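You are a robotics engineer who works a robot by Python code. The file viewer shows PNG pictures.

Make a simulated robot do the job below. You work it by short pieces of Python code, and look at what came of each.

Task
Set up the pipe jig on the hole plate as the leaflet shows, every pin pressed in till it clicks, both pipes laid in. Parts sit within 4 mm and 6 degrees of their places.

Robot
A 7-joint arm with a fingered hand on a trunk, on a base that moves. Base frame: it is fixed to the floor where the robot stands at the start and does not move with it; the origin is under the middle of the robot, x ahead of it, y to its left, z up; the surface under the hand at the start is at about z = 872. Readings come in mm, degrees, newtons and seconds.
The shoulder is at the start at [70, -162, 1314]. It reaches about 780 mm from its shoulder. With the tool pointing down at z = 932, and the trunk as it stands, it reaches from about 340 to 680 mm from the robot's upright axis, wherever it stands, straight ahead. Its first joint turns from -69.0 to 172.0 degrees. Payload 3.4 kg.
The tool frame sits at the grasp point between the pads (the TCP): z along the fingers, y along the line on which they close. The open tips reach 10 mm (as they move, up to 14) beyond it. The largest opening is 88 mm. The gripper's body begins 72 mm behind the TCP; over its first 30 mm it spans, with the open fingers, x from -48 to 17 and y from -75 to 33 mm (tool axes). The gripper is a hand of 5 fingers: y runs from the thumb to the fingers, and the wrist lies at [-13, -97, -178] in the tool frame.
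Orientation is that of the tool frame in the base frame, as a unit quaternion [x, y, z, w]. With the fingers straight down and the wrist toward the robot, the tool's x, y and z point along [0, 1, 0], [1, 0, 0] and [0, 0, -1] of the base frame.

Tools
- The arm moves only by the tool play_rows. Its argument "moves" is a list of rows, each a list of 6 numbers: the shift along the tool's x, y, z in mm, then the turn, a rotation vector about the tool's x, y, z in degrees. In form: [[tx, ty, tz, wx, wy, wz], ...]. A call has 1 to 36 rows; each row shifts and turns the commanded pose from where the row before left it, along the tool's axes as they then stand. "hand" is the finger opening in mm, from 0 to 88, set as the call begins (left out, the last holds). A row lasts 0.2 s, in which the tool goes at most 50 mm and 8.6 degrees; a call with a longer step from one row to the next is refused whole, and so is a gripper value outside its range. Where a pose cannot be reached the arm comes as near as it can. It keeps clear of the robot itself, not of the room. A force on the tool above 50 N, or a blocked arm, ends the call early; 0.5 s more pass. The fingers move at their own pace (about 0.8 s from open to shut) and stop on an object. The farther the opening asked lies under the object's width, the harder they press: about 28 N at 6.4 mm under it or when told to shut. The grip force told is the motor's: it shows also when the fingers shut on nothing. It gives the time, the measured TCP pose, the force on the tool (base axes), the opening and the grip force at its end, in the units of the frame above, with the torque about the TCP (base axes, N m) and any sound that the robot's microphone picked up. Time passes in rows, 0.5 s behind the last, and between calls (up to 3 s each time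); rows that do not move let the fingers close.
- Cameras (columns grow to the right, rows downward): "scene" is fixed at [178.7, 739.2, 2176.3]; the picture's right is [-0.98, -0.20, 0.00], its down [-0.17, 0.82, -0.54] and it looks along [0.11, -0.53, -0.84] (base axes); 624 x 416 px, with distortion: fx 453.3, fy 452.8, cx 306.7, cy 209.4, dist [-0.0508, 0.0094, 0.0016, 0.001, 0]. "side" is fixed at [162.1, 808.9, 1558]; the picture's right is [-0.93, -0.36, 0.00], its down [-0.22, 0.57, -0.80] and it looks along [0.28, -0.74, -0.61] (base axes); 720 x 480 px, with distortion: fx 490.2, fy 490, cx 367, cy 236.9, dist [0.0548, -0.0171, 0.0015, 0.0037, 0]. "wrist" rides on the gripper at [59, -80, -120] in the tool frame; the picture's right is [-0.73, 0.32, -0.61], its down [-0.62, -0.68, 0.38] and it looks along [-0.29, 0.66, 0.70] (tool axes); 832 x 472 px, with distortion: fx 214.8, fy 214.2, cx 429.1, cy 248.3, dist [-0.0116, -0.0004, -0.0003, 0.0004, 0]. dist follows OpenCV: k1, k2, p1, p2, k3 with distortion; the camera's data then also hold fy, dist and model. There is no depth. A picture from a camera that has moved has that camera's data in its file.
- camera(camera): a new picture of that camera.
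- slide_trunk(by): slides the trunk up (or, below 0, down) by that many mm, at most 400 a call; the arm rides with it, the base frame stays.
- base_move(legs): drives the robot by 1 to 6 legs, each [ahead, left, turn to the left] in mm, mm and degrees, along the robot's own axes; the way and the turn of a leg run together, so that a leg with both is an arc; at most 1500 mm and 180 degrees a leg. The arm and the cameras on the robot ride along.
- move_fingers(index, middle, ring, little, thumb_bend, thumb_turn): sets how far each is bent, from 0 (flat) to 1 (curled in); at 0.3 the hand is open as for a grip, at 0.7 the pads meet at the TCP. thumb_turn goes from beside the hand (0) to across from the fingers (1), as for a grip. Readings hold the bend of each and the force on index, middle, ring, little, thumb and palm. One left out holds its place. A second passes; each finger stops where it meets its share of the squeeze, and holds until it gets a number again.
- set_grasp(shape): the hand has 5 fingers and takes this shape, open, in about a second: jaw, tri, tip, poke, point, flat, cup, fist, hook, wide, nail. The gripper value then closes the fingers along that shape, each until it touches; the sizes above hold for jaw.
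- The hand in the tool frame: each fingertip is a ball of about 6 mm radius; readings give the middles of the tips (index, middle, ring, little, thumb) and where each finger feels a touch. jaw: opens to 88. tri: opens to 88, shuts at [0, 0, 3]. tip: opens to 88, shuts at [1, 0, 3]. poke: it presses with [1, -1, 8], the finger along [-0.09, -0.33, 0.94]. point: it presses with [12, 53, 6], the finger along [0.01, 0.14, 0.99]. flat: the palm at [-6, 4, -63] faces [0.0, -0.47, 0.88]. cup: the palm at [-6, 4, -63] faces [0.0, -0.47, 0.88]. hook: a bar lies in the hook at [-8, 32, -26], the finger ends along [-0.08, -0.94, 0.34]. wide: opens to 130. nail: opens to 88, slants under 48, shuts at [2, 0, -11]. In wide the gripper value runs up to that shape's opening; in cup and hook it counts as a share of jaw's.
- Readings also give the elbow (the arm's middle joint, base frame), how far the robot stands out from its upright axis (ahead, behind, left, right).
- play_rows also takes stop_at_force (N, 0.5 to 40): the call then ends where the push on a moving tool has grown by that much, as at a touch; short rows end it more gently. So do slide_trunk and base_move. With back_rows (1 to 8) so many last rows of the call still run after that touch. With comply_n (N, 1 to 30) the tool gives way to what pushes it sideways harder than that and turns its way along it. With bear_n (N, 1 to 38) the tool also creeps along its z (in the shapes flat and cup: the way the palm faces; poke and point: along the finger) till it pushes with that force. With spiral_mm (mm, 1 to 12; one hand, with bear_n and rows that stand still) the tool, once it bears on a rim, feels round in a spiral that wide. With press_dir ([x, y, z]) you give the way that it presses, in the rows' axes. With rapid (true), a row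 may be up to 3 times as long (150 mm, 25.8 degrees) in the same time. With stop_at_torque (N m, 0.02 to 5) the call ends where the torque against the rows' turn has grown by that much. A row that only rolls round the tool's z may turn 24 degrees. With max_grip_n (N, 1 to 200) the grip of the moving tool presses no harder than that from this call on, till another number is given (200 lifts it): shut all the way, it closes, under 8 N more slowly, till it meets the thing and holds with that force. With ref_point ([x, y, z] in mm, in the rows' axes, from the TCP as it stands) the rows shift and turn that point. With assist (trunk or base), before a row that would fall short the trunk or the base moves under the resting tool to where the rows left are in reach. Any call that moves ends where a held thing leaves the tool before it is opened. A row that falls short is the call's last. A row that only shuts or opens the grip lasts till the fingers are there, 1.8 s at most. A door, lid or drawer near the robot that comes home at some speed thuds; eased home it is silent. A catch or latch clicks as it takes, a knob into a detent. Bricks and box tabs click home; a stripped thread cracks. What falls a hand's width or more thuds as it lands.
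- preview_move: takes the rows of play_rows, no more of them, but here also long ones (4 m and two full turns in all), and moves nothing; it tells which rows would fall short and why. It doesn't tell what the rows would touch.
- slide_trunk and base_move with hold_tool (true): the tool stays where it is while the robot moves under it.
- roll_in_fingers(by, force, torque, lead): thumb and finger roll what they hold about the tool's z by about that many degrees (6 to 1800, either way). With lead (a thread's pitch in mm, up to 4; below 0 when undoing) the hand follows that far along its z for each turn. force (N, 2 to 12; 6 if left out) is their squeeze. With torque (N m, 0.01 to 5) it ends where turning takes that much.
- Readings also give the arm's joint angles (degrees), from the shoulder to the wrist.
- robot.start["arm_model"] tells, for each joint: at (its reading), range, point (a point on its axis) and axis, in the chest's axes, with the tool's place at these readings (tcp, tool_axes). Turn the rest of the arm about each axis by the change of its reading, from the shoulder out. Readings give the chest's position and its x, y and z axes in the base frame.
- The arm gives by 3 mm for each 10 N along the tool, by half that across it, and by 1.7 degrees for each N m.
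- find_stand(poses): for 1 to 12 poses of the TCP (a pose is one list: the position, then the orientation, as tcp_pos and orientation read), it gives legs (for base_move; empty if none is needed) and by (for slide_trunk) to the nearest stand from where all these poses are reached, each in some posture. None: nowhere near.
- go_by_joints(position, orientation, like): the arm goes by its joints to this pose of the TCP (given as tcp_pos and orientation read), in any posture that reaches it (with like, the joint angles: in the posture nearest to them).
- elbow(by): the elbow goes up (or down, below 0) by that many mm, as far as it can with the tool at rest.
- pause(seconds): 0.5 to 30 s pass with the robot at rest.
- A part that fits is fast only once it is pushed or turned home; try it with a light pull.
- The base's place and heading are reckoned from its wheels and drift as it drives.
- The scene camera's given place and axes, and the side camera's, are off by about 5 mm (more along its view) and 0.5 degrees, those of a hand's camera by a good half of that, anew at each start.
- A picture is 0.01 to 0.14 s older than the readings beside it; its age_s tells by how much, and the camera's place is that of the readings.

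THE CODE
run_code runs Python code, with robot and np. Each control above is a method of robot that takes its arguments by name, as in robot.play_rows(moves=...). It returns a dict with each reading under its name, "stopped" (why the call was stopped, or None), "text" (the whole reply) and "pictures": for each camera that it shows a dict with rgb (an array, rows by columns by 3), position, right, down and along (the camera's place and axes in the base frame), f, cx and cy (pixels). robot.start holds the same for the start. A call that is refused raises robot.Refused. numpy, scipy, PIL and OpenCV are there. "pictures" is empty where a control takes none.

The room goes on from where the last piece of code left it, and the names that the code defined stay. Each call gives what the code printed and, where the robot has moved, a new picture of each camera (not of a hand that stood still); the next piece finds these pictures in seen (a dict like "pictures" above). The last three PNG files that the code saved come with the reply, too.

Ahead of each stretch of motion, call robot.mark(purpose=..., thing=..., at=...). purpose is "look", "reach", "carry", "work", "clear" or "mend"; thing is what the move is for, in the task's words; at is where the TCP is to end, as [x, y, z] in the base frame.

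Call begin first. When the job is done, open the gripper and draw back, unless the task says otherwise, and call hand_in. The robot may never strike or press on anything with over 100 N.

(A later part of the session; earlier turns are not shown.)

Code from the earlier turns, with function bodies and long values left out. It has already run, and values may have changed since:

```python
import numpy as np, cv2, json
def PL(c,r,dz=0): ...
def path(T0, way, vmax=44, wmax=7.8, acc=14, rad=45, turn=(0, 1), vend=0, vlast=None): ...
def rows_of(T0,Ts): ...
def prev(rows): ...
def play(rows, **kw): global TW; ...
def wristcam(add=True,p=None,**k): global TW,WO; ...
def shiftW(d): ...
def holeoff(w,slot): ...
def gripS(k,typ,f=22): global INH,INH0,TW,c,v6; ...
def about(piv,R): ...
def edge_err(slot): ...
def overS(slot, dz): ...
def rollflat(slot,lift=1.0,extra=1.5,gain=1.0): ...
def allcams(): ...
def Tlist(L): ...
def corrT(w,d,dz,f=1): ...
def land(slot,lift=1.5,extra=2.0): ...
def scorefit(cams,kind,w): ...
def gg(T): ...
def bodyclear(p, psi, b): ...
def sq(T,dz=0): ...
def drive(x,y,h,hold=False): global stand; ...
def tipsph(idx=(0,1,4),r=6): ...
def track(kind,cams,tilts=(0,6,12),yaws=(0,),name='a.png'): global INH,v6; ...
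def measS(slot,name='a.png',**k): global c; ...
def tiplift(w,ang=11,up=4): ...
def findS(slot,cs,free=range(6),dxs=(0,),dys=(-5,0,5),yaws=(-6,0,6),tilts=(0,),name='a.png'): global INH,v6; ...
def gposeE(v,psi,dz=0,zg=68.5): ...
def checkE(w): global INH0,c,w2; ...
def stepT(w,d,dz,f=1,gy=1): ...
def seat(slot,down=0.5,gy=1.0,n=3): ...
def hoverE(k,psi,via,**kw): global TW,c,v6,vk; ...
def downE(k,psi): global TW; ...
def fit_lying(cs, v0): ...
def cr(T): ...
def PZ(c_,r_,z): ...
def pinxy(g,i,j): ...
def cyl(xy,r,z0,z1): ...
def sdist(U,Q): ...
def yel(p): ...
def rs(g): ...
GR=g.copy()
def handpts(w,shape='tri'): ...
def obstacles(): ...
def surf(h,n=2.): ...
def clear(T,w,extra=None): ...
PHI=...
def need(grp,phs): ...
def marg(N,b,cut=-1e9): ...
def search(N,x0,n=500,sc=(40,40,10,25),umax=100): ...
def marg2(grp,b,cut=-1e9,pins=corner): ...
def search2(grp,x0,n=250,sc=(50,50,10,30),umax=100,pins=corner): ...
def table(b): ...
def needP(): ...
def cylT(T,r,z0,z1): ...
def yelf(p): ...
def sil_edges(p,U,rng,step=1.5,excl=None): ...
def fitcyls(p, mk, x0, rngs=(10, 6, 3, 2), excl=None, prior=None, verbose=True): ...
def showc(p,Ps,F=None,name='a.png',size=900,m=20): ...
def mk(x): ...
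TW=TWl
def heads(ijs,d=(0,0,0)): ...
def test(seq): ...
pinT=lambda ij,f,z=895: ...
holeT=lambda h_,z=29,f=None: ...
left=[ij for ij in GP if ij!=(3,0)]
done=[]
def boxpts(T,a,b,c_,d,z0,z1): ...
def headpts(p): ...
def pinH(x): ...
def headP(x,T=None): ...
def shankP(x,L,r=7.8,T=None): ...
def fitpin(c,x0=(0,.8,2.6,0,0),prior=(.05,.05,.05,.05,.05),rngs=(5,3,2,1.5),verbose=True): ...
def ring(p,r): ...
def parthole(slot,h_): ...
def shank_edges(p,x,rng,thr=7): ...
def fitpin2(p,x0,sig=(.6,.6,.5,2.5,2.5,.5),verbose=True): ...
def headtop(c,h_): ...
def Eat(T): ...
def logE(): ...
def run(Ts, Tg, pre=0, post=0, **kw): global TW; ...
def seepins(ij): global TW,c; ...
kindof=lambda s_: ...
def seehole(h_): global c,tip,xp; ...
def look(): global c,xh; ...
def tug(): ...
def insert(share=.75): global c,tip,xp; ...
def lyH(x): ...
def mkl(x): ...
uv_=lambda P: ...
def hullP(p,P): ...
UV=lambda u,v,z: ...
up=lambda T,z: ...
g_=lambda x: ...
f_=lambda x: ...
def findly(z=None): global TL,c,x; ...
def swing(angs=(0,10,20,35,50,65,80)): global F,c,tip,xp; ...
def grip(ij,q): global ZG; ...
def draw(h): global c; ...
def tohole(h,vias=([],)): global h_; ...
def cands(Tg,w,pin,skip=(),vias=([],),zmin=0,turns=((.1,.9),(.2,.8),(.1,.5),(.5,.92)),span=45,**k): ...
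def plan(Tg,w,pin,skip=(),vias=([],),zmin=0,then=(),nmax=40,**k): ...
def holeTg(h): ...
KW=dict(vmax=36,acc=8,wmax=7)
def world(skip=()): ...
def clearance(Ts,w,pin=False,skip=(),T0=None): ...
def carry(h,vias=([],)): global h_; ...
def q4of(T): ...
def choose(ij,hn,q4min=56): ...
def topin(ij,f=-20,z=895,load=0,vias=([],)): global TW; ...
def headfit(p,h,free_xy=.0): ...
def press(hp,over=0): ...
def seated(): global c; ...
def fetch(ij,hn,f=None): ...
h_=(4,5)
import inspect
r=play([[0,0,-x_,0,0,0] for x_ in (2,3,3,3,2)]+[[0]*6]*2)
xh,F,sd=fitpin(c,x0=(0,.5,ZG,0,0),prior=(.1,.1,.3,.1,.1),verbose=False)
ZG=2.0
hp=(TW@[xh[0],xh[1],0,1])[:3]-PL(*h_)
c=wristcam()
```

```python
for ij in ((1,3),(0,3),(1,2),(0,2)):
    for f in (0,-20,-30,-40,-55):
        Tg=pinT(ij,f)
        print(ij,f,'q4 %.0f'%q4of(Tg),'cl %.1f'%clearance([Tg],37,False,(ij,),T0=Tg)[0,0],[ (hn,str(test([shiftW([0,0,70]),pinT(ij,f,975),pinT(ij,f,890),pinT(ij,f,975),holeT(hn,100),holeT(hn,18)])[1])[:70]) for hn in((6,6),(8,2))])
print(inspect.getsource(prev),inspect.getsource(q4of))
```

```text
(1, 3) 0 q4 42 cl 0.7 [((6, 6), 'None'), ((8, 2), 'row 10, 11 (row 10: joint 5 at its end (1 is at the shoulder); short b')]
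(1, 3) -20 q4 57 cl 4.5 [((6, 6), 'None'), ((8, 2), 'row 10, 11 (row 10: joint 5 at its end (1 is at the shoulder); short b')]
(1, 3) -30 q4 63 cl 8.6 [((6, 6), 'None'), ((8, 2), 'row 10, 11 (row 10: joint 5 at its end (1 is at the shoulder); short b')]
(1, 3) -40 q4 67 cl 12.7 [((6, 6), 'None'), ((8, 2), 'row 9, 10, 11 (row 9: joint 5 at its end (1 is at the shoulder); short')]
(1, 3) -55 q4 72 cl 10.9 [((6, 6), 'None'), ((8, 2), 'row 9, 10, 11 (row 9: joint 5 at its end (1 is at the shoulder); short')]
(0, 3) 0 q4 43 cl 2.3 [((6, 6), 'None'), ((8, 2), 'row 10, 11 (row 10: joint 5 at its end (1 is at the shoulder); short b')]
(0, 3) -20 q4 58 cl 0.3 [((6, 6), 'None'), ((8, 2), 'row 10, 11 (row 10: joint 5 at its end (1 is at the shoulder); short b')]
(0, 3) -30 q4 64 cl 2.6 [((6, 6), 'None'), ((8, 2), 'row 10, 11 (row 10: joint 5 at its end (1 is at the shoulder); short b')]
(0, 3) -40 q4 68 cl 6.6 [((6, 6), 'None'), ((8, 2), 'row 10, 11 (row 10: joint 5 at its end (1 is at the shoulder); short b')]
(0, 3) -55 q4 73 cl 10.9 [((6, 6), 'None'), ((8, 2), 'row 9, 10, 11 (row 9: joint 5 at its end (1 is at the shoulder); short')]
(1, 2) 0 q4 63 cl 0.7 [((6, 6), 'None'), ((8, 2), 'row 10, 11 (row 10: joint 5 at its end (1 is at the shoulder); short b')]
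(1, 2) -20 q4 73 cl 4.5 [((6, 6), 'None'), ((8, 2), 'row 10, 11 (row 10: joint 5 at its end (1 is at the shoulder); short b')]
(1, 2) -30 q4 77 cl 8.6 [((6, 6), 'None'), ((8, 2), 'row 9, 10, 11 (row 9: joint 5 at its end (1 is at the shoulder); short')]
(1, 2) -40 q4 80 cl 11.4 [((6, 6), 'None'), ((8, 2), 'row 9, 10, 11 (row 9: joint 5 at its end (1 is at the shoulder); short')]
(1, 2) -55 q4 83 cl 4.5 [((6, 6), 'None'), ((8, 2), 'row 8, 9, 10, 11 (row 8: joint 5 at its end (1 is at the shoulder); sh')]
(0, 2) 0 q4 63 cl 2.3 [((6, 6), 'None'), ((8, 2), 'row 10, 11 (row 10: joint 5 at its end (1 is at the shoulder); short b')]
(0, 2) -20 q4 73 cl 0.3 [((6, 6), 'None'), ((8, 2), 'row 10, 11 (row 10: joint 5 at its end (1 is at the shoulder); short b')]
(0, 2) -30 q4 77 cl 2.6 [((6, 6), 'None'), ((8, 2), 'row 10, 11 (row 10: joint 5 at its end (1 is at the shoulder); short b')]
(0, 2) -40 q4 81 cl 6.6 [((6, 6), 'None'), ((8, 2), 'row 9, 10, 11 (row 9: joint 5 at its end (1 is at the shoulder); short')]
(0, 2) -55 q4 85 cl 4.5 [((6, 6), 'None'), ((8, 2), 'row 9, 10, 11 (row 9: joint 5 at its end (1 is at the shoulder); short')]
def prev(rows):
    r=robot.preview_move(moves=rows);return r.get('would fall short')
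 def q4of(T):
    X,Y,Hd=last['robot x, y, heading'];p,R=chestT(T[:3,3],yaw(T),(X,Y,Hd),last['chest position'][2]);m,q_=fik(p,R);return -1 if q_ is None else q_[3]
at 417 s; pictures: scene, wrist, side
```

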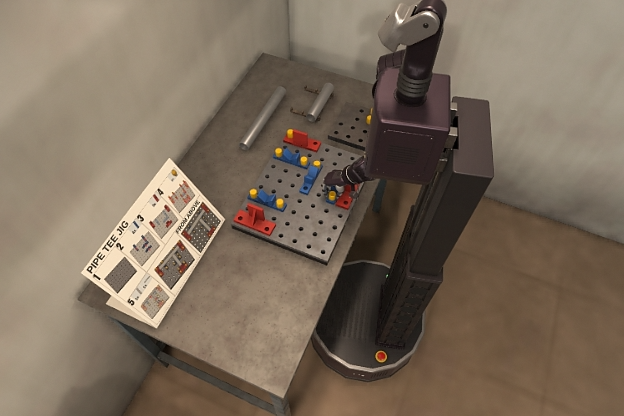

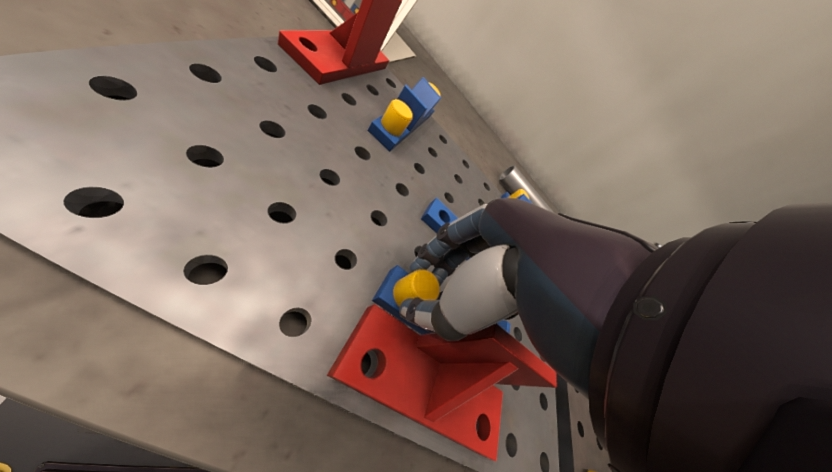

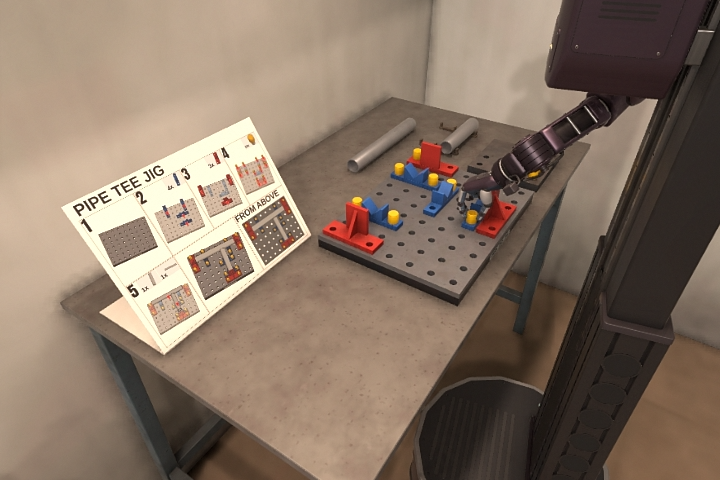

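```python
fetch((1,3),(6,6),f=-35)
```

```text
head top (array([34.3, 12.2]), 65) pull -3.7
plan (18, 988, 0, (0.1, 0.9))
stopped None; time 423.2; tcp_pos [175.7, -591.1, 893.3]; force [-1.2, 0.3, -0.5]; torque [-0.03, -0.01, 0.0]; grip_width 37.9; finger_force 0.0; finger forces [0.0, 0.1, 0.1, 0.1, 0.0, 0.0]; joint angles [-33.9, 69.8, -46.3, 65.1, 119.4, 26.3, 5.3]; cz 1441.6
hand off plan [ 0.4 -2.2 -1.1] r 12.3 n [138, 112, 105, 91] mad 0.21
pin top in tool [ 1.28 -1.41 -7.8 ]
stopped None; time 424.9; tcp_pos [175.7, -589.3, 894.8]; force [-1.3, -0.5, 0.6]; torque [0.01, -0.01, 0.01]; grip_width 19.8; finger_force 10.4; finger forces [4.1, 4.0, 0.0, 0.0, 7.9, 0.0]; joint angles [-34.2, 69.9, -46.4, 66.0, 120.4, 26.9, 4.4]; cz 1441.6
  * mean force [-0.09, 0.1, 0.18]
  * touch [[6.8, 11.2, 2.8], [-5.9, 11.1, 1.9], None, None, [0.0, -12.0, 1.7]]
hand off plan [-0.3  0.8 -0.2] r 12.3 n [138, 110, 107, 66] mad 0.22
gripped [-0.04  1.05 -7.98] [[6.8, 15.1, 3.3], [-6.3, 14.7, 4.0]] [0.2, -16.8, 1.6]
stopped None; time 426.3; tcp_pos [174.3, -587.4, 923.0]; force [0.2, -0.2, -0.7]; torque [0.0, 0.04, -0.03]; grip_width 19.8; finger_force 10.1; finger forces [4.6, 4.2, 0.0, 0.1, 8.4, 0.0]; joint angles [-39.3, 76.7, -46.8, 74.6, 125.9, 31.5, 3.9]; cz 1441.6
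  * touch [[5.8, 11.4, 2.8], [-6.7, 12.7, 2.8], None, None, [0.5, -11.2, 1.4]]
drawn [ 0.18  1.14  0.73 -1.39 -1.06] [[6.8, 15.1, 3.3], [-6.3, 14.7, 4.0]] [0.2, -16.8, 1.6]
at 426 s; pictures: scene, wrist, side, a.png
```

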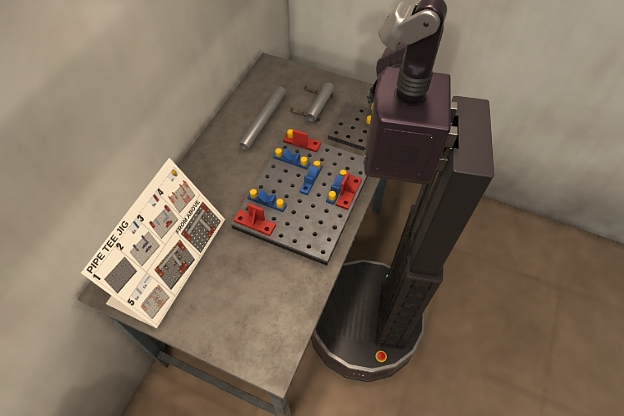

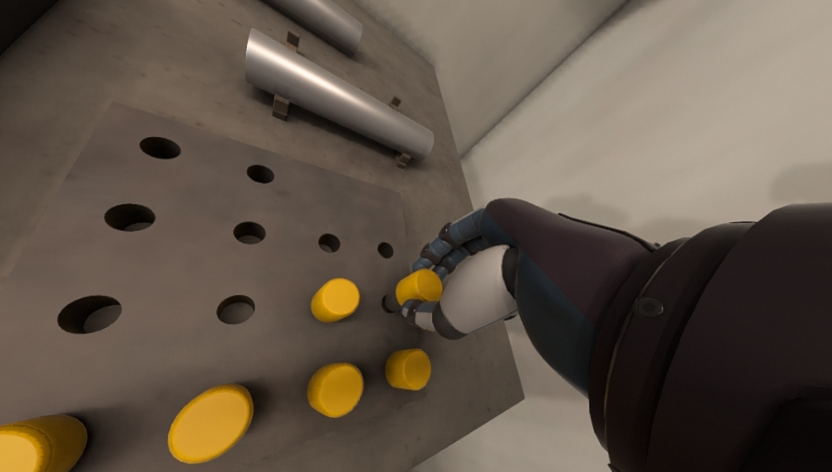

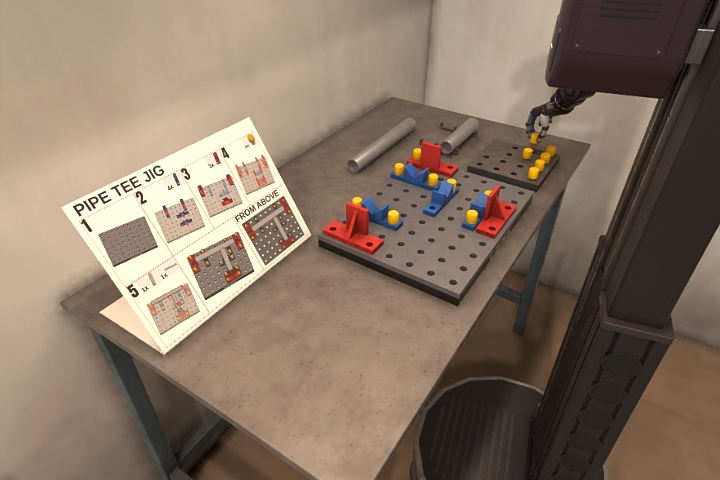

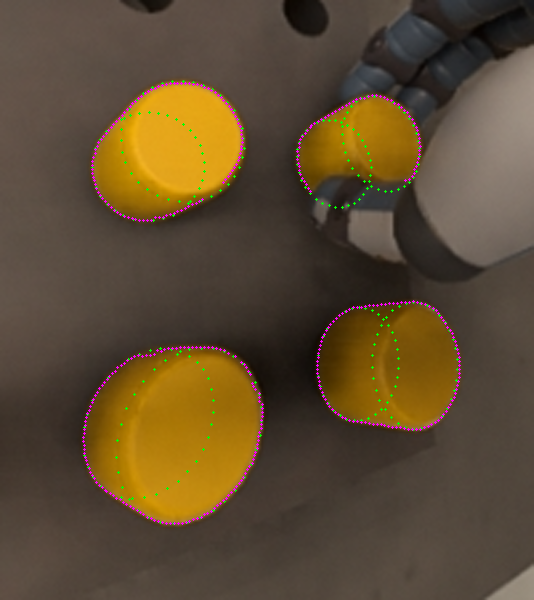

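```python
cSP=c;d=carry((6,6))
```

```text
Traceback (most recent call last):
  File "code196", line 1, in <module>
    cSP=c;d=carry((6,6))
            ~~~~~^^^^^^^
  File "code175", line 19, in carry
    run(plan(Tg,22,True,vias=vias,then=[up(Tg,-48)],**KW),Tg,post=1)
        ~~~~^^^^^^^^^^^^^^^^^^^^^^^^^^^^^^^^^^^^^^^^^^^^^
  File "code174", line 21, in plan
    raise RuntimeError('no path')
RuntimeError: no path
at 426 s; pictures: none, as the robot has not moved
```

```python
Tg=holeTg((6,6));print(KW,Tg[:3,3]-PL(6,6))
cs=cands(Tg,22,True,**KW);print(len(cs),[o[:4] for o in cs[:5]])
for o in cs[:3]: print(prev(rows_of(TW,o[4]+[up(Tg,-48)])))
for f in (-40,-30,-20,-12,-5,0,10): print(f,[clearance([holeT((6,6),z,f)],w,False,T0=holeT((6,6),z,f))[0,0].round(1) for z,w in((65,22),(27,22),(27,37))])
```

```text
{'vmax': 36, 'acc': 8, 'wmax': 7} [-1.05  0.89 64.52]
0 []
-40 [np.float64(16.0), np.float64(4.7), np.float64(5.2)]
-30 [np.float64(16.0), np.float64(4.7), np.float64(1.6)]
-20 [np.float64(15.1), np.float64(4.8), np.float64(-1.0)]
-12 [np.float64(12.3), np.float64(4.9), np.float64(-1.3)]
-5 [np.float64(9.1), np.float64(4.9), np.float64(-0.3)]
0 [np.float64(6.9), np.float64(3.0), np.float64(1.1)]
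10 [np.float64(2.6), np.float64(-1.8), np.float64(-2.3)]
at 426 s; pictures: none, as the robot has not moved
```

```python
for f in (-45,-40,-35,-30,-25,-20,-12):
    print(f,[clearance([holeT((6,6),z,f)],w,False,T0=holeT((6,6),z,f))[0,0].round(1) for z,w in((65,22),(27,22),(27,32),(27,37))],str(test([shiftW([0,0,50]),holeT((6,6),100,f),holeT((6,6),16,f)]))[:150])
p0=TW[:3,3];p1=Tg[:3,3]
for z in (965,985,1005,1025):
    Ts=path(TW,[np.r_[p0[:2],z],np.r_[p1[:2],z],Tg],rad=26,turn=(.1,.9),**KW);cl=clearance(Ts,22,True)
    print(z,len(Ts));print(cl.T.round(0))
```

```text
-45 [np.float64(16.0), np.float64(4.7), np.float64(4.7), np.float64(5.0)] (5, None)
-40 [np.float64(16.0), np.float64(4.7), np.float64(4.9), np.float64(5.2)] (5, None)
-35 [np.float64(16.0), np.float64(4.7), np.float64(4.6), np.float64(3.6)] (5, None)
-30 [np.float64(16.0), np.float64(4.7), np.float64(3.1), np.float64(1.6)] (5, None)
-25 [np.float64(16.0), np.float64(4.7), np.float64(1.8), np.float64(0.2)] (5, None)
-20 [np.float64(15.1), np.float64(4.8), np.float64(1.2), np.float64(-1.0)] (5, None)
-12 [np.float64(12.3), np.float64(4.9), np.float64(1.0), np.float64(-1.3)] (5, None)
965 17
[[16. 16. 16. 16. 16. 16. 16. 16. 16. 16. 16. 16. 16. 16. 15. 12. 12.]
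 [ 0.  7. 19. 18. 16. 17. 19. 18. 19. 19. 19. 19. 19. 19. 16.  8.  4.]]
985 18
[[16. 16. 16. 16. 16. 16. 16. 16. 16. 16. 16. 16. 16. 16. 16. 12. 12. 12.]
 [ 0.  7. 19. 19. 19. 19. 19. 19. 19. 19. 19. 19. 19. 19. 19. 18.  8.  4.]]
1005 19
[[16. 16. 16. 16. 16. 16. 16. 16. 16. 16. 16. 16. 16. 16. 16. 16. 12. 12. 12.]
 [ 0.  7. 19. 19. 19. 19. 19. 19. 19. 19. 19. 19. 19. 19. 19. 19. 18.  8.  4.]]
1025 20
[[16. 16. 16. 16. 16. 16. 16. 16. 16. 16. 16. 16. 16. 16. 16. 16. 16. 12. 12. 12.]
 [ 0.  7. 19. 19. 19. 19. 19. 19. 19. 19. 19. 19. 19. 19. 19. 19. 19. 18.  8.  4.]]
at 426 s; pictures: scene, wrist, side
```

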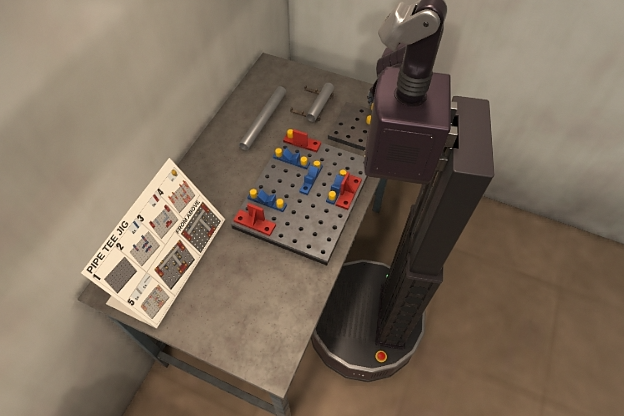

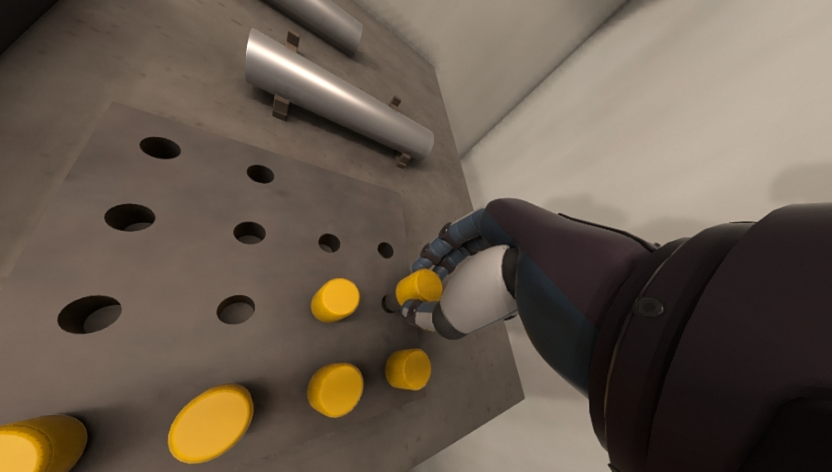

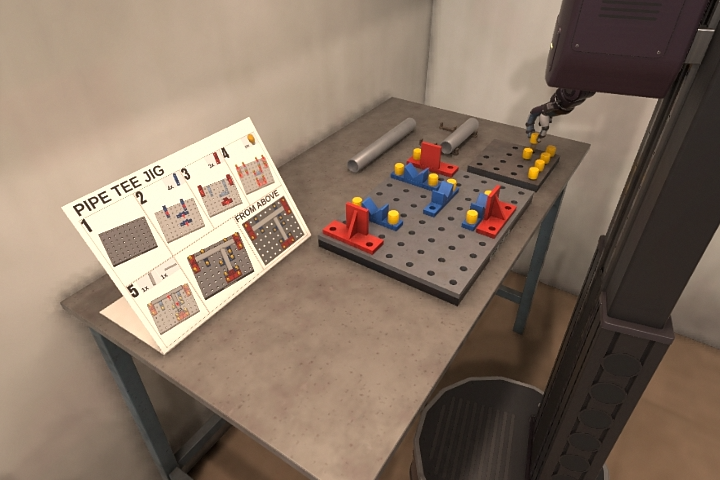

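```python
src=inspect.getsource(cands).replace('needp=np.where(n0,2,','needp=np.where(n0,-4,');exec(src)
PHI[(6,6)]=-38
d=carry((6,6))
```

```text
plan (16, 963, 0, (0.1, 0.9))
stopped None; time 430.8; tcp_pos [198.3, -228.8, 947.9]; force [0.3, 0.3, -1.2]; torque [-0.02, 0.02, -0.01]; grip_width 19.9; finger_force 10.2; finger forces [4.5, 3.9, 0.0, 0.0, 8.3, 0.0]; joint angles [-46.8, 31.0, -28.4, 125.9, 139.5, 77.5, -76.4]; cz 1440.0
  * touch [[6.5, 12.1, 3.2], [-5.7, 10.8, 3.1], None, None, [-0.6, -11.3, 2.5]]
locate n 20 good 19 med px 0.11 vs guess [-1.92  0.34 -1.33  0.27  0.05  0.1 ] sd [0.18 0.17 0.12 0.03 0.04 0.03]
56 flat OFF [-0.74  0.7   0.   -0.2 ] holes [array([-0.57,  0.66]), array([-0.91,  0.74])]
pin [ 0.3   1.12  0.7   0.31 -0.19  0.05] n 66 32 tip in tool [ 0.17  0.91 39.5 ]
tip - part hole [ 1.59  1.69 12.66] part hole - plate hole [-0.91  0.74] TCP - hole [-0.2   3.09 64.36]
at 431 s; pictures: scene, wrist, side, b.png
```

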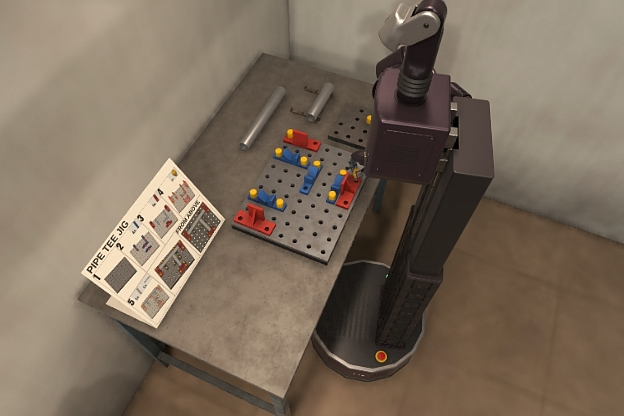

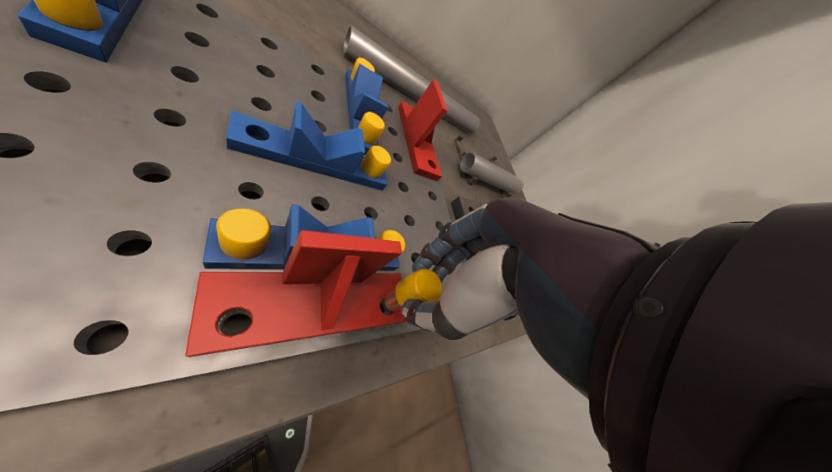

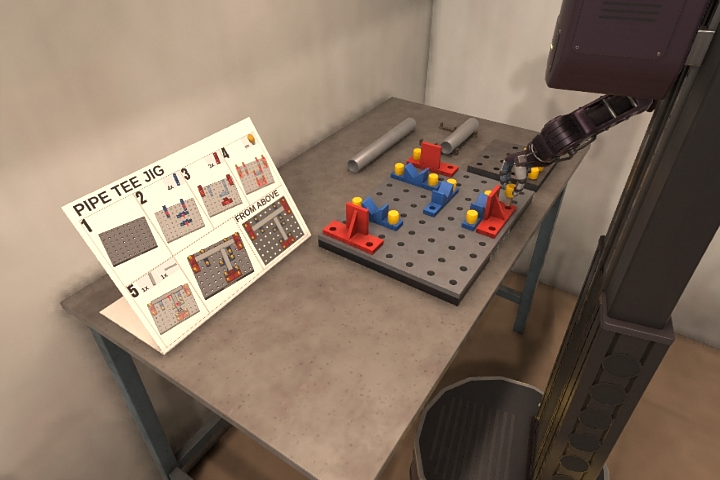

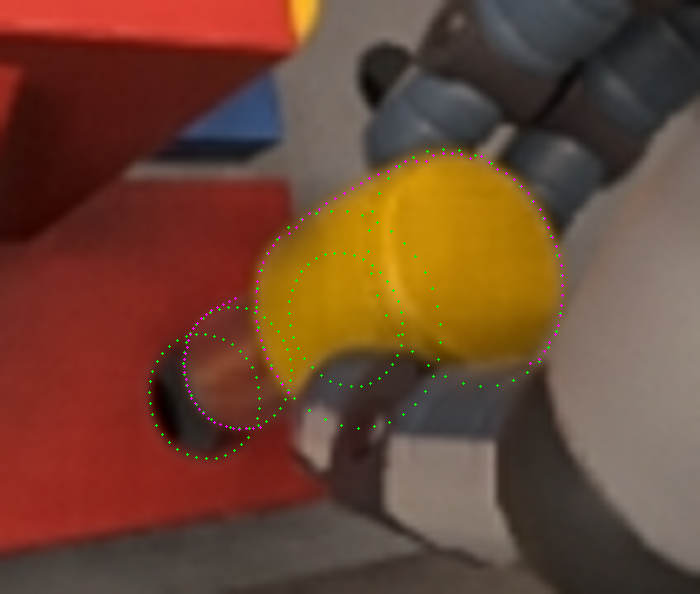

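```python
hp=insert();press(hp)
c=wristcam(verbose=False);print(TW[:3,3]-PL(*h_),headtop(c,h_))
```

```text
pin [ 0.25  1.18  0.8   0.33 -0.18  0.05] n 66 32 tip in tool [ 0.13  0.96 39.6 ]
aim [-1.37 -1.81  0.  ] tip height 22.7
stopped None; time 432.2; tcp_pos [194.5, -229.6, 929.3]; force [1.5, -2.1, 1.5]; torque [-0.03, -0.03, -0.03]; grip_width 19.9; finger_force 9.9; finger forces [5.1, 4.4, 0.0, 0.0, 8.3, 0.0]; joint angles [-48.5, 25.3, -23.3, 121.2, 137.8, 70.3, -79.2]; cz 1439.7
  * touch [[5.6, 12.0, 3.8], [-6.4, 11.1, 2.6], None, None, [-0.1, -11.9, 2.2]]
head over hole [-1.41  0.32 44.79]
stopped None; time 434.0; tcp_pos [197.3, -230.8, 910.2]; force [-1.5, 0.2, 24.8]; torque [-0.08, 0.02, -0.07]; grip_width 18.0; finger_force 19.9; finger forces [10.3, 12.0, 0.0, 0.1, 23.0, 0.0]; joint angles [-46.1, 24.4, -23.6, 115.7, 137.4, 67.6, -77.2]; cz 1440.7
  * touch [[4.7, 11.6, 3.4], [-7.1, 11.1, 4.1], None, None, [-0.9, -11.2, 1.1]]
  * heard snap
  (pose from readings) [-2.02 -1.73  8.44]
stopped None; time 435.1; tcp_pos [197.7, -229.9, 912.0]; force [0.4, 2.4, -2.8]; torque [0.01, 0.02, 0.02]; grip_width 16.8; finger_force 20.5; finger forces [9.2, 8.2, 0.1, 0.0, 18.4, 0.1]; joint angles [-46.6, 24.6, -23.6, 116.6, 137.7, 68.0, -77.6]; cz 1439.8
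  * mean force [0.26, 2.55, -1.91]
  * touch [[5.4, 11.5, 3.0], [-6.9, 11.5, 3.1], None, None, [0.2, -12.3, 2.2]]
  (pose from readings) [ 0.47  0.85 -9.2 ]
[-1.05  0.97 26.38] (array([35. , 11.9]), 62)
at 435 s; pictures: scene, wrist, side
```

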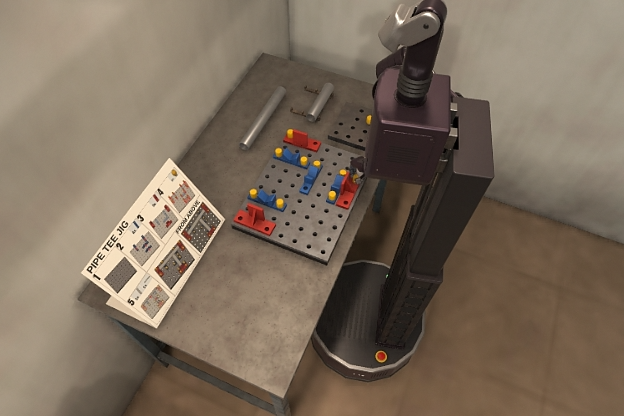

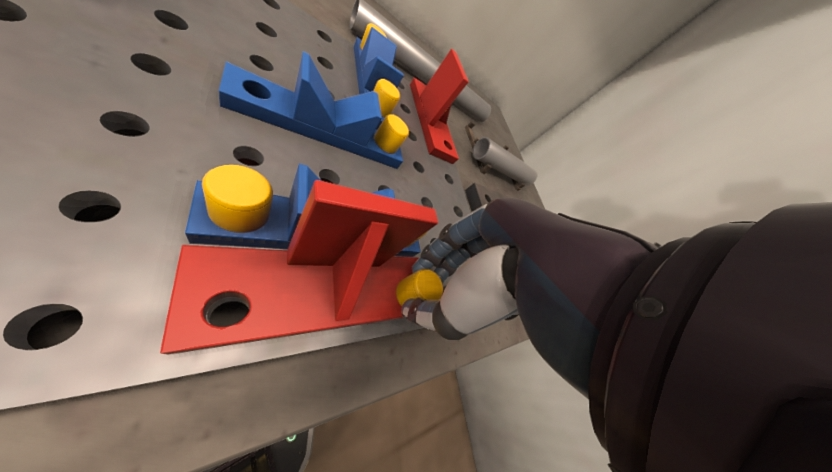

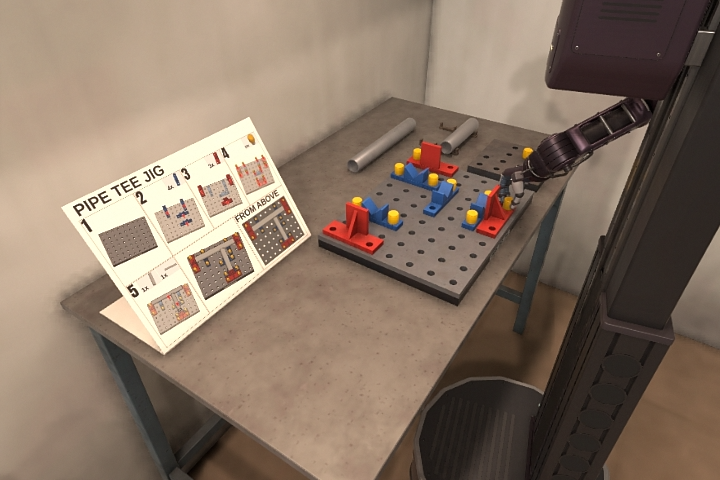

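```python
seated()
for h in ((8,2),(4,3),(4,6),(0,0),(0,2)):
    print(h)
    for f in range(-110,121,10):
        cl=[clearance([holeT(h,z,f)],w,False,T0=holeT(h,z,f))[0,0].round(1) for z,w in((65,22),(27,22),(27,35),(60,35))]
        if min(cl)>0.5:
            t=test([shiftW([0,0,80]),pinT((1,2),-30,975),pinT((1,2),-30,890),pinT((1,2),-30,975),holeT(h,110,f),holeT(h,16,f)])[1]
            print('  ',f,np.array(cl),'q4 %.0f'%q4of(holeT(h,20,f)),str(t)[:110])
```

```text
head top (array([35. , 11.9]), 61) pull -2.8
(8, 2)
   -100 [10.   4.7  4.7  8.3] q4 86 row 7, 8, 9, 10, 11 (row 7: joint 5 at its end (1 is at the shoulder); short by 27.0 mm and 7.0 degrees; anoth
   -90 [14.2  4.7  4.7 14. ] q4 90 row 7, 8, 9, 10, 11 (row 7: joint 5 at its end (1 is at the shoulder); short by 20.0 mm and 4.0 degrees; anoth
   -80 [16.   4.7  4.7 16. ] q4 92 row 7, 8, 9, 10, 11 (row 7: joint 5 at its end (1 is at the shoulder); short by 10.0 mm and 2.0 degrees; anoth
   -70 [16.   4.7  4.7 16. ] q4 95 row 8, 9, 10, 11 (row 8: joint 5 at its end (1 is at the shoulder); short by 100.0 mm and 19.0 degrees; anothe
   -60 [16.   4.7  4.7 16. ] q4 97 row 8, 9, 10, 11 (row 8: joint 1, 5 at its end (1 is at the shoulder); short by 91.0 mm and 13.0 degrees; anot
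   -50 [16.   4.7  4.7 16. ] q4 98 row 8, 9, 10, 11 (row 8: joint 5 at its end (1 is at the shoulder); short by 80.0 mm and 8.0 degrees; another 
   -40 [16.   4.7  4.7 16. ] q4 99 row 8, 9, 10, 11 (row 8: joint 5 at its end (1 is at the shoulder); short by 67.0 mm and 4.0 degrees; another 
   -30 [16.   4.7  5.  16. ] q4 99 row 8, 9, 10, 11 (row 8: joint 5 at its end (1 is at the shoulder); short by 49.0 mm and 0.0 degrees; another 
   -20 [14.2  4.7  5.2 16. ] q4 98 row 8, 9, 10, 11 (row 8: joint 5 at its end (1 is at the shoulder); short by 21.0 mm and 1.0 degrees; another 
   -10 [10.3  4.7  1.8 11.1] q4 97 row 9 (row 9: joint 5 at its end (1 is at the shoulder); short by 57.0 mm and 3.0 degrees; another posture of 
(4, 3)
   -20 [13.6  0.9  2.3  8.8] q4 107 row 9 (row 9: joint 5 at its end (1 is at the shoulder); short by 87.0 mm and 2.0 degrees; another posture of 
   -10 [14.9  2.   2.  11.6] q4 108 row 9, 10 (row 9: joint 5 at its end (1 is at the shoulder); short by 40.0 mm and 2.0 degrees; another posture
   0 [16.   2.5  2.5 14.9] q4 108 row 10 (row 10: joint 5 at its end (1 is at the shoulder); short by 88.0 mm and 4.0 degrees; another posture o
   10 [16.   3.1  3.1 16. ] q4 108 row 10, 11 (row 10: joint 5 at its end (1 is at the shoulder); short by 64.0 mm and 4.0 degrees; another postu
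   20 [16.   4.1  4.1 13.1] q4 108 row 10 (row 10: joint 3, 5 at its end (1 is at the shoulder); short by 33.0 mm and 3.0 degrees; another postur
   30 [15.2  2.7  4.4 10.1] q4 107 None
(4, 6)
   -110 [14.2  4.7  5.2 16. ] q4 103 row 8, 9, 10, 11, 12 (row 8: joint 1, 5 at its end (1 is at the shoulder); short by 86.0 mm and 20.0 degrees; 
   -100 [10.3  4.7  1.8 11.1] q4 104 row 8, 9, 10, 11, 12 (row 8: joint 1, 5 at its end (1 is at the shoulder); short by 78.0 mm and 16.0 degrees; 
   80 [16.   3.9  3.9 14.3] q4 112 None
   90 [12.7  4.3  1.8 11.4] q4 111 None
(0, 0)
   -10 [16.   3.9  3.9 14.3] q4 60 row 8, 9, 10, 11, 12, 13, 14 (row 8: joint 5 at its end (1 is at the shoulder); short by 26.0 mm and 1.0 degre
   0 [12.7  4.3  1.8 11.4] q4 64 row 8, 9, 10, 11, 12, 13, 14 (row 8: joint 5 at its end (1 is at the shoulder); short by 16.0 mm and 1.0 degre
   80 [10.   4.7  4.7  8.3] q4 51 None
   90 [14.2  4.7  4.7 14. ] q4 43 None
   100 [16.   4.7  4.7 16. ] q4 31 None
   110 [16.   4.7  4.7 16. ] q4 -1 row 14 (row 14: the arm is stretched; short by 17.0 mm and 0.0 degrees; the last pose is in reach with the tru
   120 [16.   4.7  4.7 16. ] q4 -1 row 14 (row 14: the arm is stretched; short by 42.0 mm and 0.0 degrees; the last pose is in reach with the tru
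(0, 2)
   -110 [15.1  4.8  5.2 16. ] q4 -1 row 8, 9, 10, 11, 12, 13 (row 8: joint 5 at its end (1 is at the shoulder); short by 135.0 mm and 19.0 degrees
   -100 [11.4  4.9  5.2 12.7] q4 -1 row 8, 9, 10, 11, 12, 13 (row 8: joint 5 at its end (1 is at the shoulder); short by 129.0 mm and 16.0 degrees
   -90 [6.9 3.  3.  6.9] q4 27 row 8, 9, 10, 11, 12, 13 (row 8: joint 5 at its end (1 is at the shoulder); short by 124.0 mm and 14.0 degrees
   80 [16.   2.9  2.9 13.3] q4 79 None
   90 [13.7  4.7  4.7 13. ] q4 76 None
at 435 s; pictures: scene, wrist, side
```

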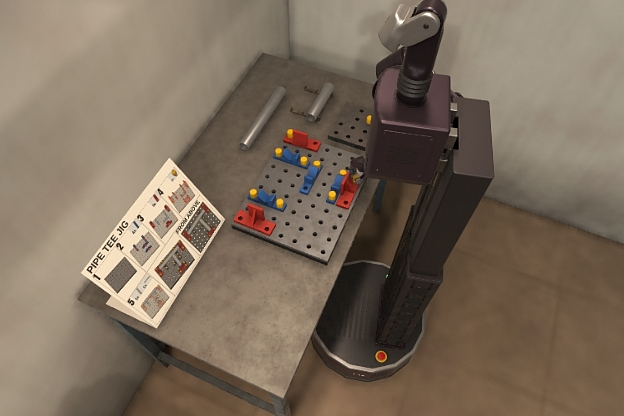

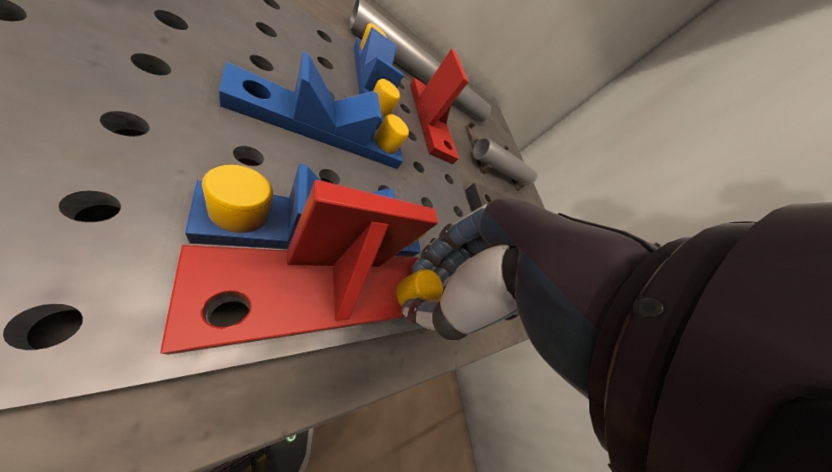

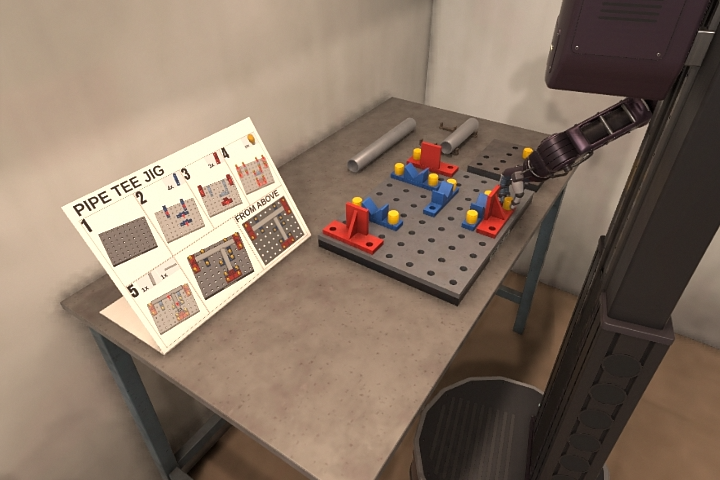

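```python
h=(4,3)
for f in (18,20,22,24,26,28,30):
    cl=[clearance([holeT(h,z,f)],w,False,T0=holeT(h,z,f))[0,0].round(1) for z,w in((65,22),(27,22),(27,35),(60,35))]
    out=[]
    for ij,g in (((0,3),-45),((1,2),-30),((1,2),0),((0,2),0)):
        t=test([shiftW([0,0,80]),pinT(ij,g,975),pinT(ij,g,890),pinT(ij,g,975),holeT(h,110,f),holeT(h,16,f)])[1]
        out.append(str(t)[:28])
    print(f,np.array(cl),out)
for f in (24,28,30):
  for g in (0,-20,-30):
    print(f,g,str(test([shiftW([0,0,80]),pinT((0,3),-45,975),pinT((0,3),-45,890),pinT((0,3),-45,975),holeT(h,110,f),holeT(h,16,f),holeT(h,110,f),pinT((1,2),g,975),pinT((1,2),g,890),pinT((1,2),g,975),holeT((8,2),110,-22),holeT((8,2),16,-22)]))[:150])
```

```text
18 [16.   3.8  3.8 13.7] ['row 10, 11 (row 10: joint 5 ', 'row 10, 11 (row 10: joint 3,', 'row 10, 11 (row 10: joint 3,', 'row 10, 11 (row 10: joint 3,']
20 [16.   4.1  4.1 13.1] ['row 10 (row 10: joint 3, 5 a', 'row 10 (row 10: joint 3, 5 a', 'row 10 (row 10: joint 3, 5 a', 'row 10 (row 10: joint 5 at i']
22 [16.   4.3  4.3 12.5] ['row 10 (row 10: joint 3, 5 a', 'row 10 (row 10: joint 3, 5 a', 'row 10 (row 10: joint 3, 5 a', 'row 10 (row 10: joint 3, 5 a']
24 [16.   4.4  4.4 11.9] ['row 10 (row 10: joint 3, 5 a', 'row 10 (row 10: joint 3, 5 a', 'row 10 (row 10: joint 3, 5 a', 'row 10 (row 10: joint 3, 5 a']
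26 [15.8  4.5  4.6 11.3] ['row 10 (row 10: joint 3, 5 a', 'row 10 (row 10: joint 3, 5 a', 'row 10 (row 10: joint 3, 5 a', 'row 10 (row 10: joint 3, 5 a']
28 [15.5  3.6  4.8 10.7] ['None', 'None', 'None', 'None']
30 [15.2  2.7  4.4 10.1] ['None', 'None', 'None', 'None']
24 0 (25, 'row 10, 14, 23, 24, 25 (row 10: joint 3, 5 at its end (1 is at the shoulder); short by 15.0 mm and 1.0 degrees; another posture of the arm reach
24 -20 (25, 'row 10, 14, 23, 24, 25 (row 10: joint 3, 5 at its end (1 is at the shoulder); short by 15.0 mm and 1.0 degrees; another posture of the arm reach
24 -30 (25, 'row 10, 14, 22, 23, 24, 25 (row 10: joint 3, 5 at its end (1 is at the shoulder); short by 15.0 mm and 1.0 degrees; another posture of the arm r
28 0 (25, 'row 23, 24, 25 (row 23: joint 3, 5 at its end (1 is at the shoulder); short by 58.0 mm and 5.0 degrees; another posture of the arm reaches the l
28 -20 (25, 'row 23, 24, 25 (row 23: joint 3, 5 at its end (1 is at the shoulder); short by 72.0 mm and 0.0 degrees; another posture of the arm reaches the l
28 -30 (25, 'row 22, 23, 24, 25 (row 22: joint 3, 5 at its end (1 is at the shoulder); short by 12.0 mm and 0.0 degrees; another posture of the arm reaches t
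30 0 (25, 'row 23, 24, 25 (row 23: joint 3, 5 at its end (1 is at the shoulder); short by 58.0 mm and 5.0 degrees; another posture of the arm reaches the l
30 -20 (25, 'row 23, 24, 25 (row 23: joint 3, 5 at its end (1 is at the shoulder); short by 72.0 mm and 0.0 degrees; another posture of the arm reaches the l
30 -30 (25, 'row 22, 23, 24, 25 (row 22: joint 3, 5 at its end (1 is at the shoulder); short by 12.0 mm and 0.0 degrees; another posture of the arm reaches t
at 435 s; pictures: scene, wrist, side
```

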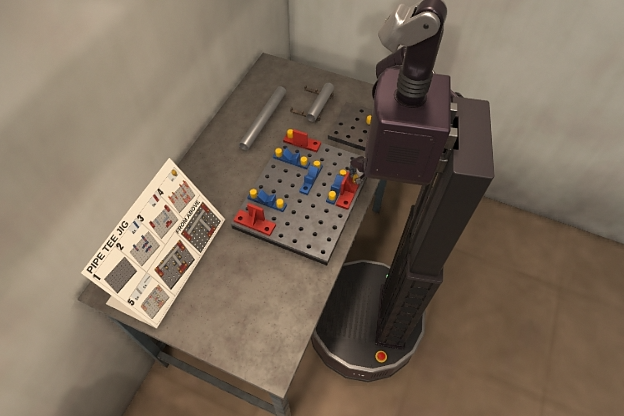

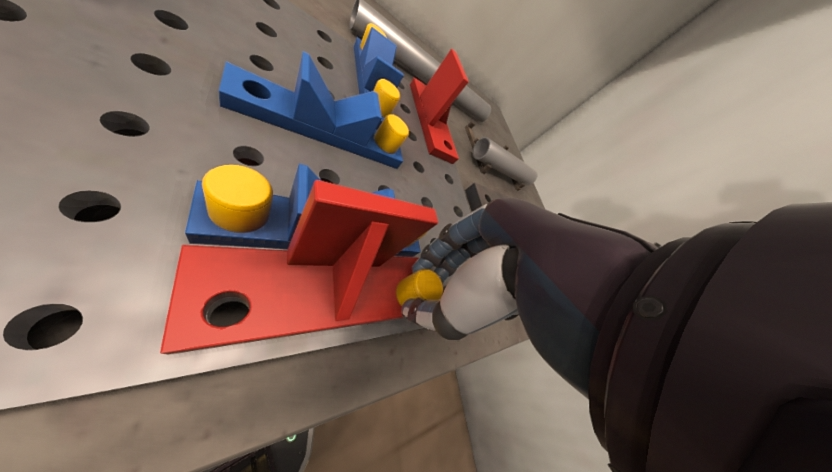

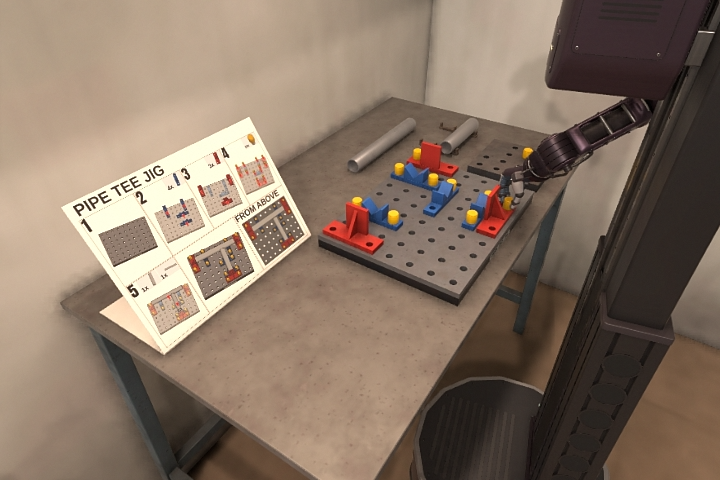

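```python
def cyc(ij,g,h,f): return [pinT(ij,g,975),pinT(ij,g,892),pinT(ij,g,975),holeT(h,110,f),holeT(h,18,f),holeT(h,110,f)]
for h1,f1 in (((0,0),85),((4,6),83)):
  for g in (15,0,-20):
    for h2,f2 in (((4,3),18),((8,2),-22)):
        try: t=test([shiftW([0,0,80])]+cyc((0,3),-45,h1,f1)+cyc((1,2),g,h2,f2)[:-1])
        except Exception as e: t=e
        print(h1,g,h2,str(t)[:140])
print(robot.start['arm_model'])
```

```text
(0, 0) 15 (4, 3) (30, 'row 28, 29 (row 28: joint 3, 5 at its end (1 is at the shoulder); short by 30.0 mm and 0.0 degrees; another posture of the arm reaches
(0, 0) 15 (8, 2) (29, 'row 27, 28, 29 (row 27: joint 5 at its end (1 is at the shoulder); short by 56.0 mm and 6.0 degrees; another posture of the arm reache
(0, 0) 0 (4, 3) (30, 'row 28, 29 (row 28: joint 3, 5 at its end (1 is at the shoulder); short by 33.0 mm and 1.0 degrees; another posture of the arm reaches
(0, 0) 0 (8, 2) (29, 'row 27, 28, 29 (row 27: joint 3, 5 at its end (1 is at the shoulder); short by 59.0 mm and 5.0 degrees; another posture of the arm rea
(0, 0) -20 (4, 3) (30, 'row 28, 29 (row 28: joint 5 at its end (1 is at the shoulder); short by 38.0 mm and 3.0 degrees; another posture of the arm reaches th
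(0, 0) -20 (8, 2) (29, 'row 27, 28, 29 (row 27: joint 3, 5 at its end (1 is at the shoulder); short by 73.0 mm and 0.0 degrees; another posture of the arm rea
(4, 6) 15 (4, 3) (27, 'row 25, 26 (row 25: joint 3, 5 at its end (1 is at the shoulder); short by 30.0 mm and 0.0 degrees; another posture of the arm reaches
(4, 6) 15 (8, 2) (26, 'row 24, 25, 26 (row 24: joint 5 at its end (1 is at the shoulder); short by 56.0 mm and 6.0 degrees; another posture of the arm reache
(4, 6) 0 (4, 3) (27, 'row 25, 26 (row 25: joint 3, 5 at its end (1 is at the shoulder); short by 32.0 mm and 1.0 degrees; another posture of the arm reaches
(4, 6) 0 (8, 2) (26, 'row 24, 25, 26 (row 24: joint 5 at its end (1 is at the shoulder); short by 65.0 mm and 5.0 degrees; another posture of the arm reache
(4, 6) -20 (4, 3) (27, 'row 25, 26 (row 25: joint 5 at its end (1 is at the shoulder); short by 39.0 mm and 3.0 degrees; another posture of the arm reaches th
(4, 6) -20 (8, 2) (26, 'row 23, 24, 25, 26 (row 23: joint 5 at its end (1 is at the shoulder); short by 9.0 mm and 0.0 degrees; another posture of the arm rea
{'at': [75.76, 127.47, -72.5, 126.35, 100.24, -52.76, 0.33], 'range': [[-66.0, 170.0], [-23.0, 147.0], [-147.0, 147.0], [2.0, 144.0], [-164.0, 164.0], [-81.0, 81.0], [-172.0, 172.0]], 'point': [[71.0, -91.9, 0.2], [71.0, -158.5, 0.3], [16.3, -232.0, 14.4], [-88.1, -420.1, 50.3], [-4.5, -447.9, 55.2], [173.1, -447.3, 54.4], [206.1, -447.5, 10.5]], 'axis': [[0.0, -1.0, 0.0024], [-0.2467, -0.0023, -0.9691], [-0.5895, -0.7933, 0.152], [0.004, 0.1853, 0.9827], [1.0, 0.0032, -0.0046], [0.0032, -1.0, 0.0076], [0.6015, -0.0041, -0.7988]], 'slides': [False, False, False, False, False, False, False], 'tcp': [269.9, -435.6, -123.5], 'tool_axes': [[0.0014, 1.0, -0.0041], [1.0, -0.0014, -0.0003], [-0.0003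, -0.0041, -1.0]]}
at 435 s; pictures: scene, wrist, side
```

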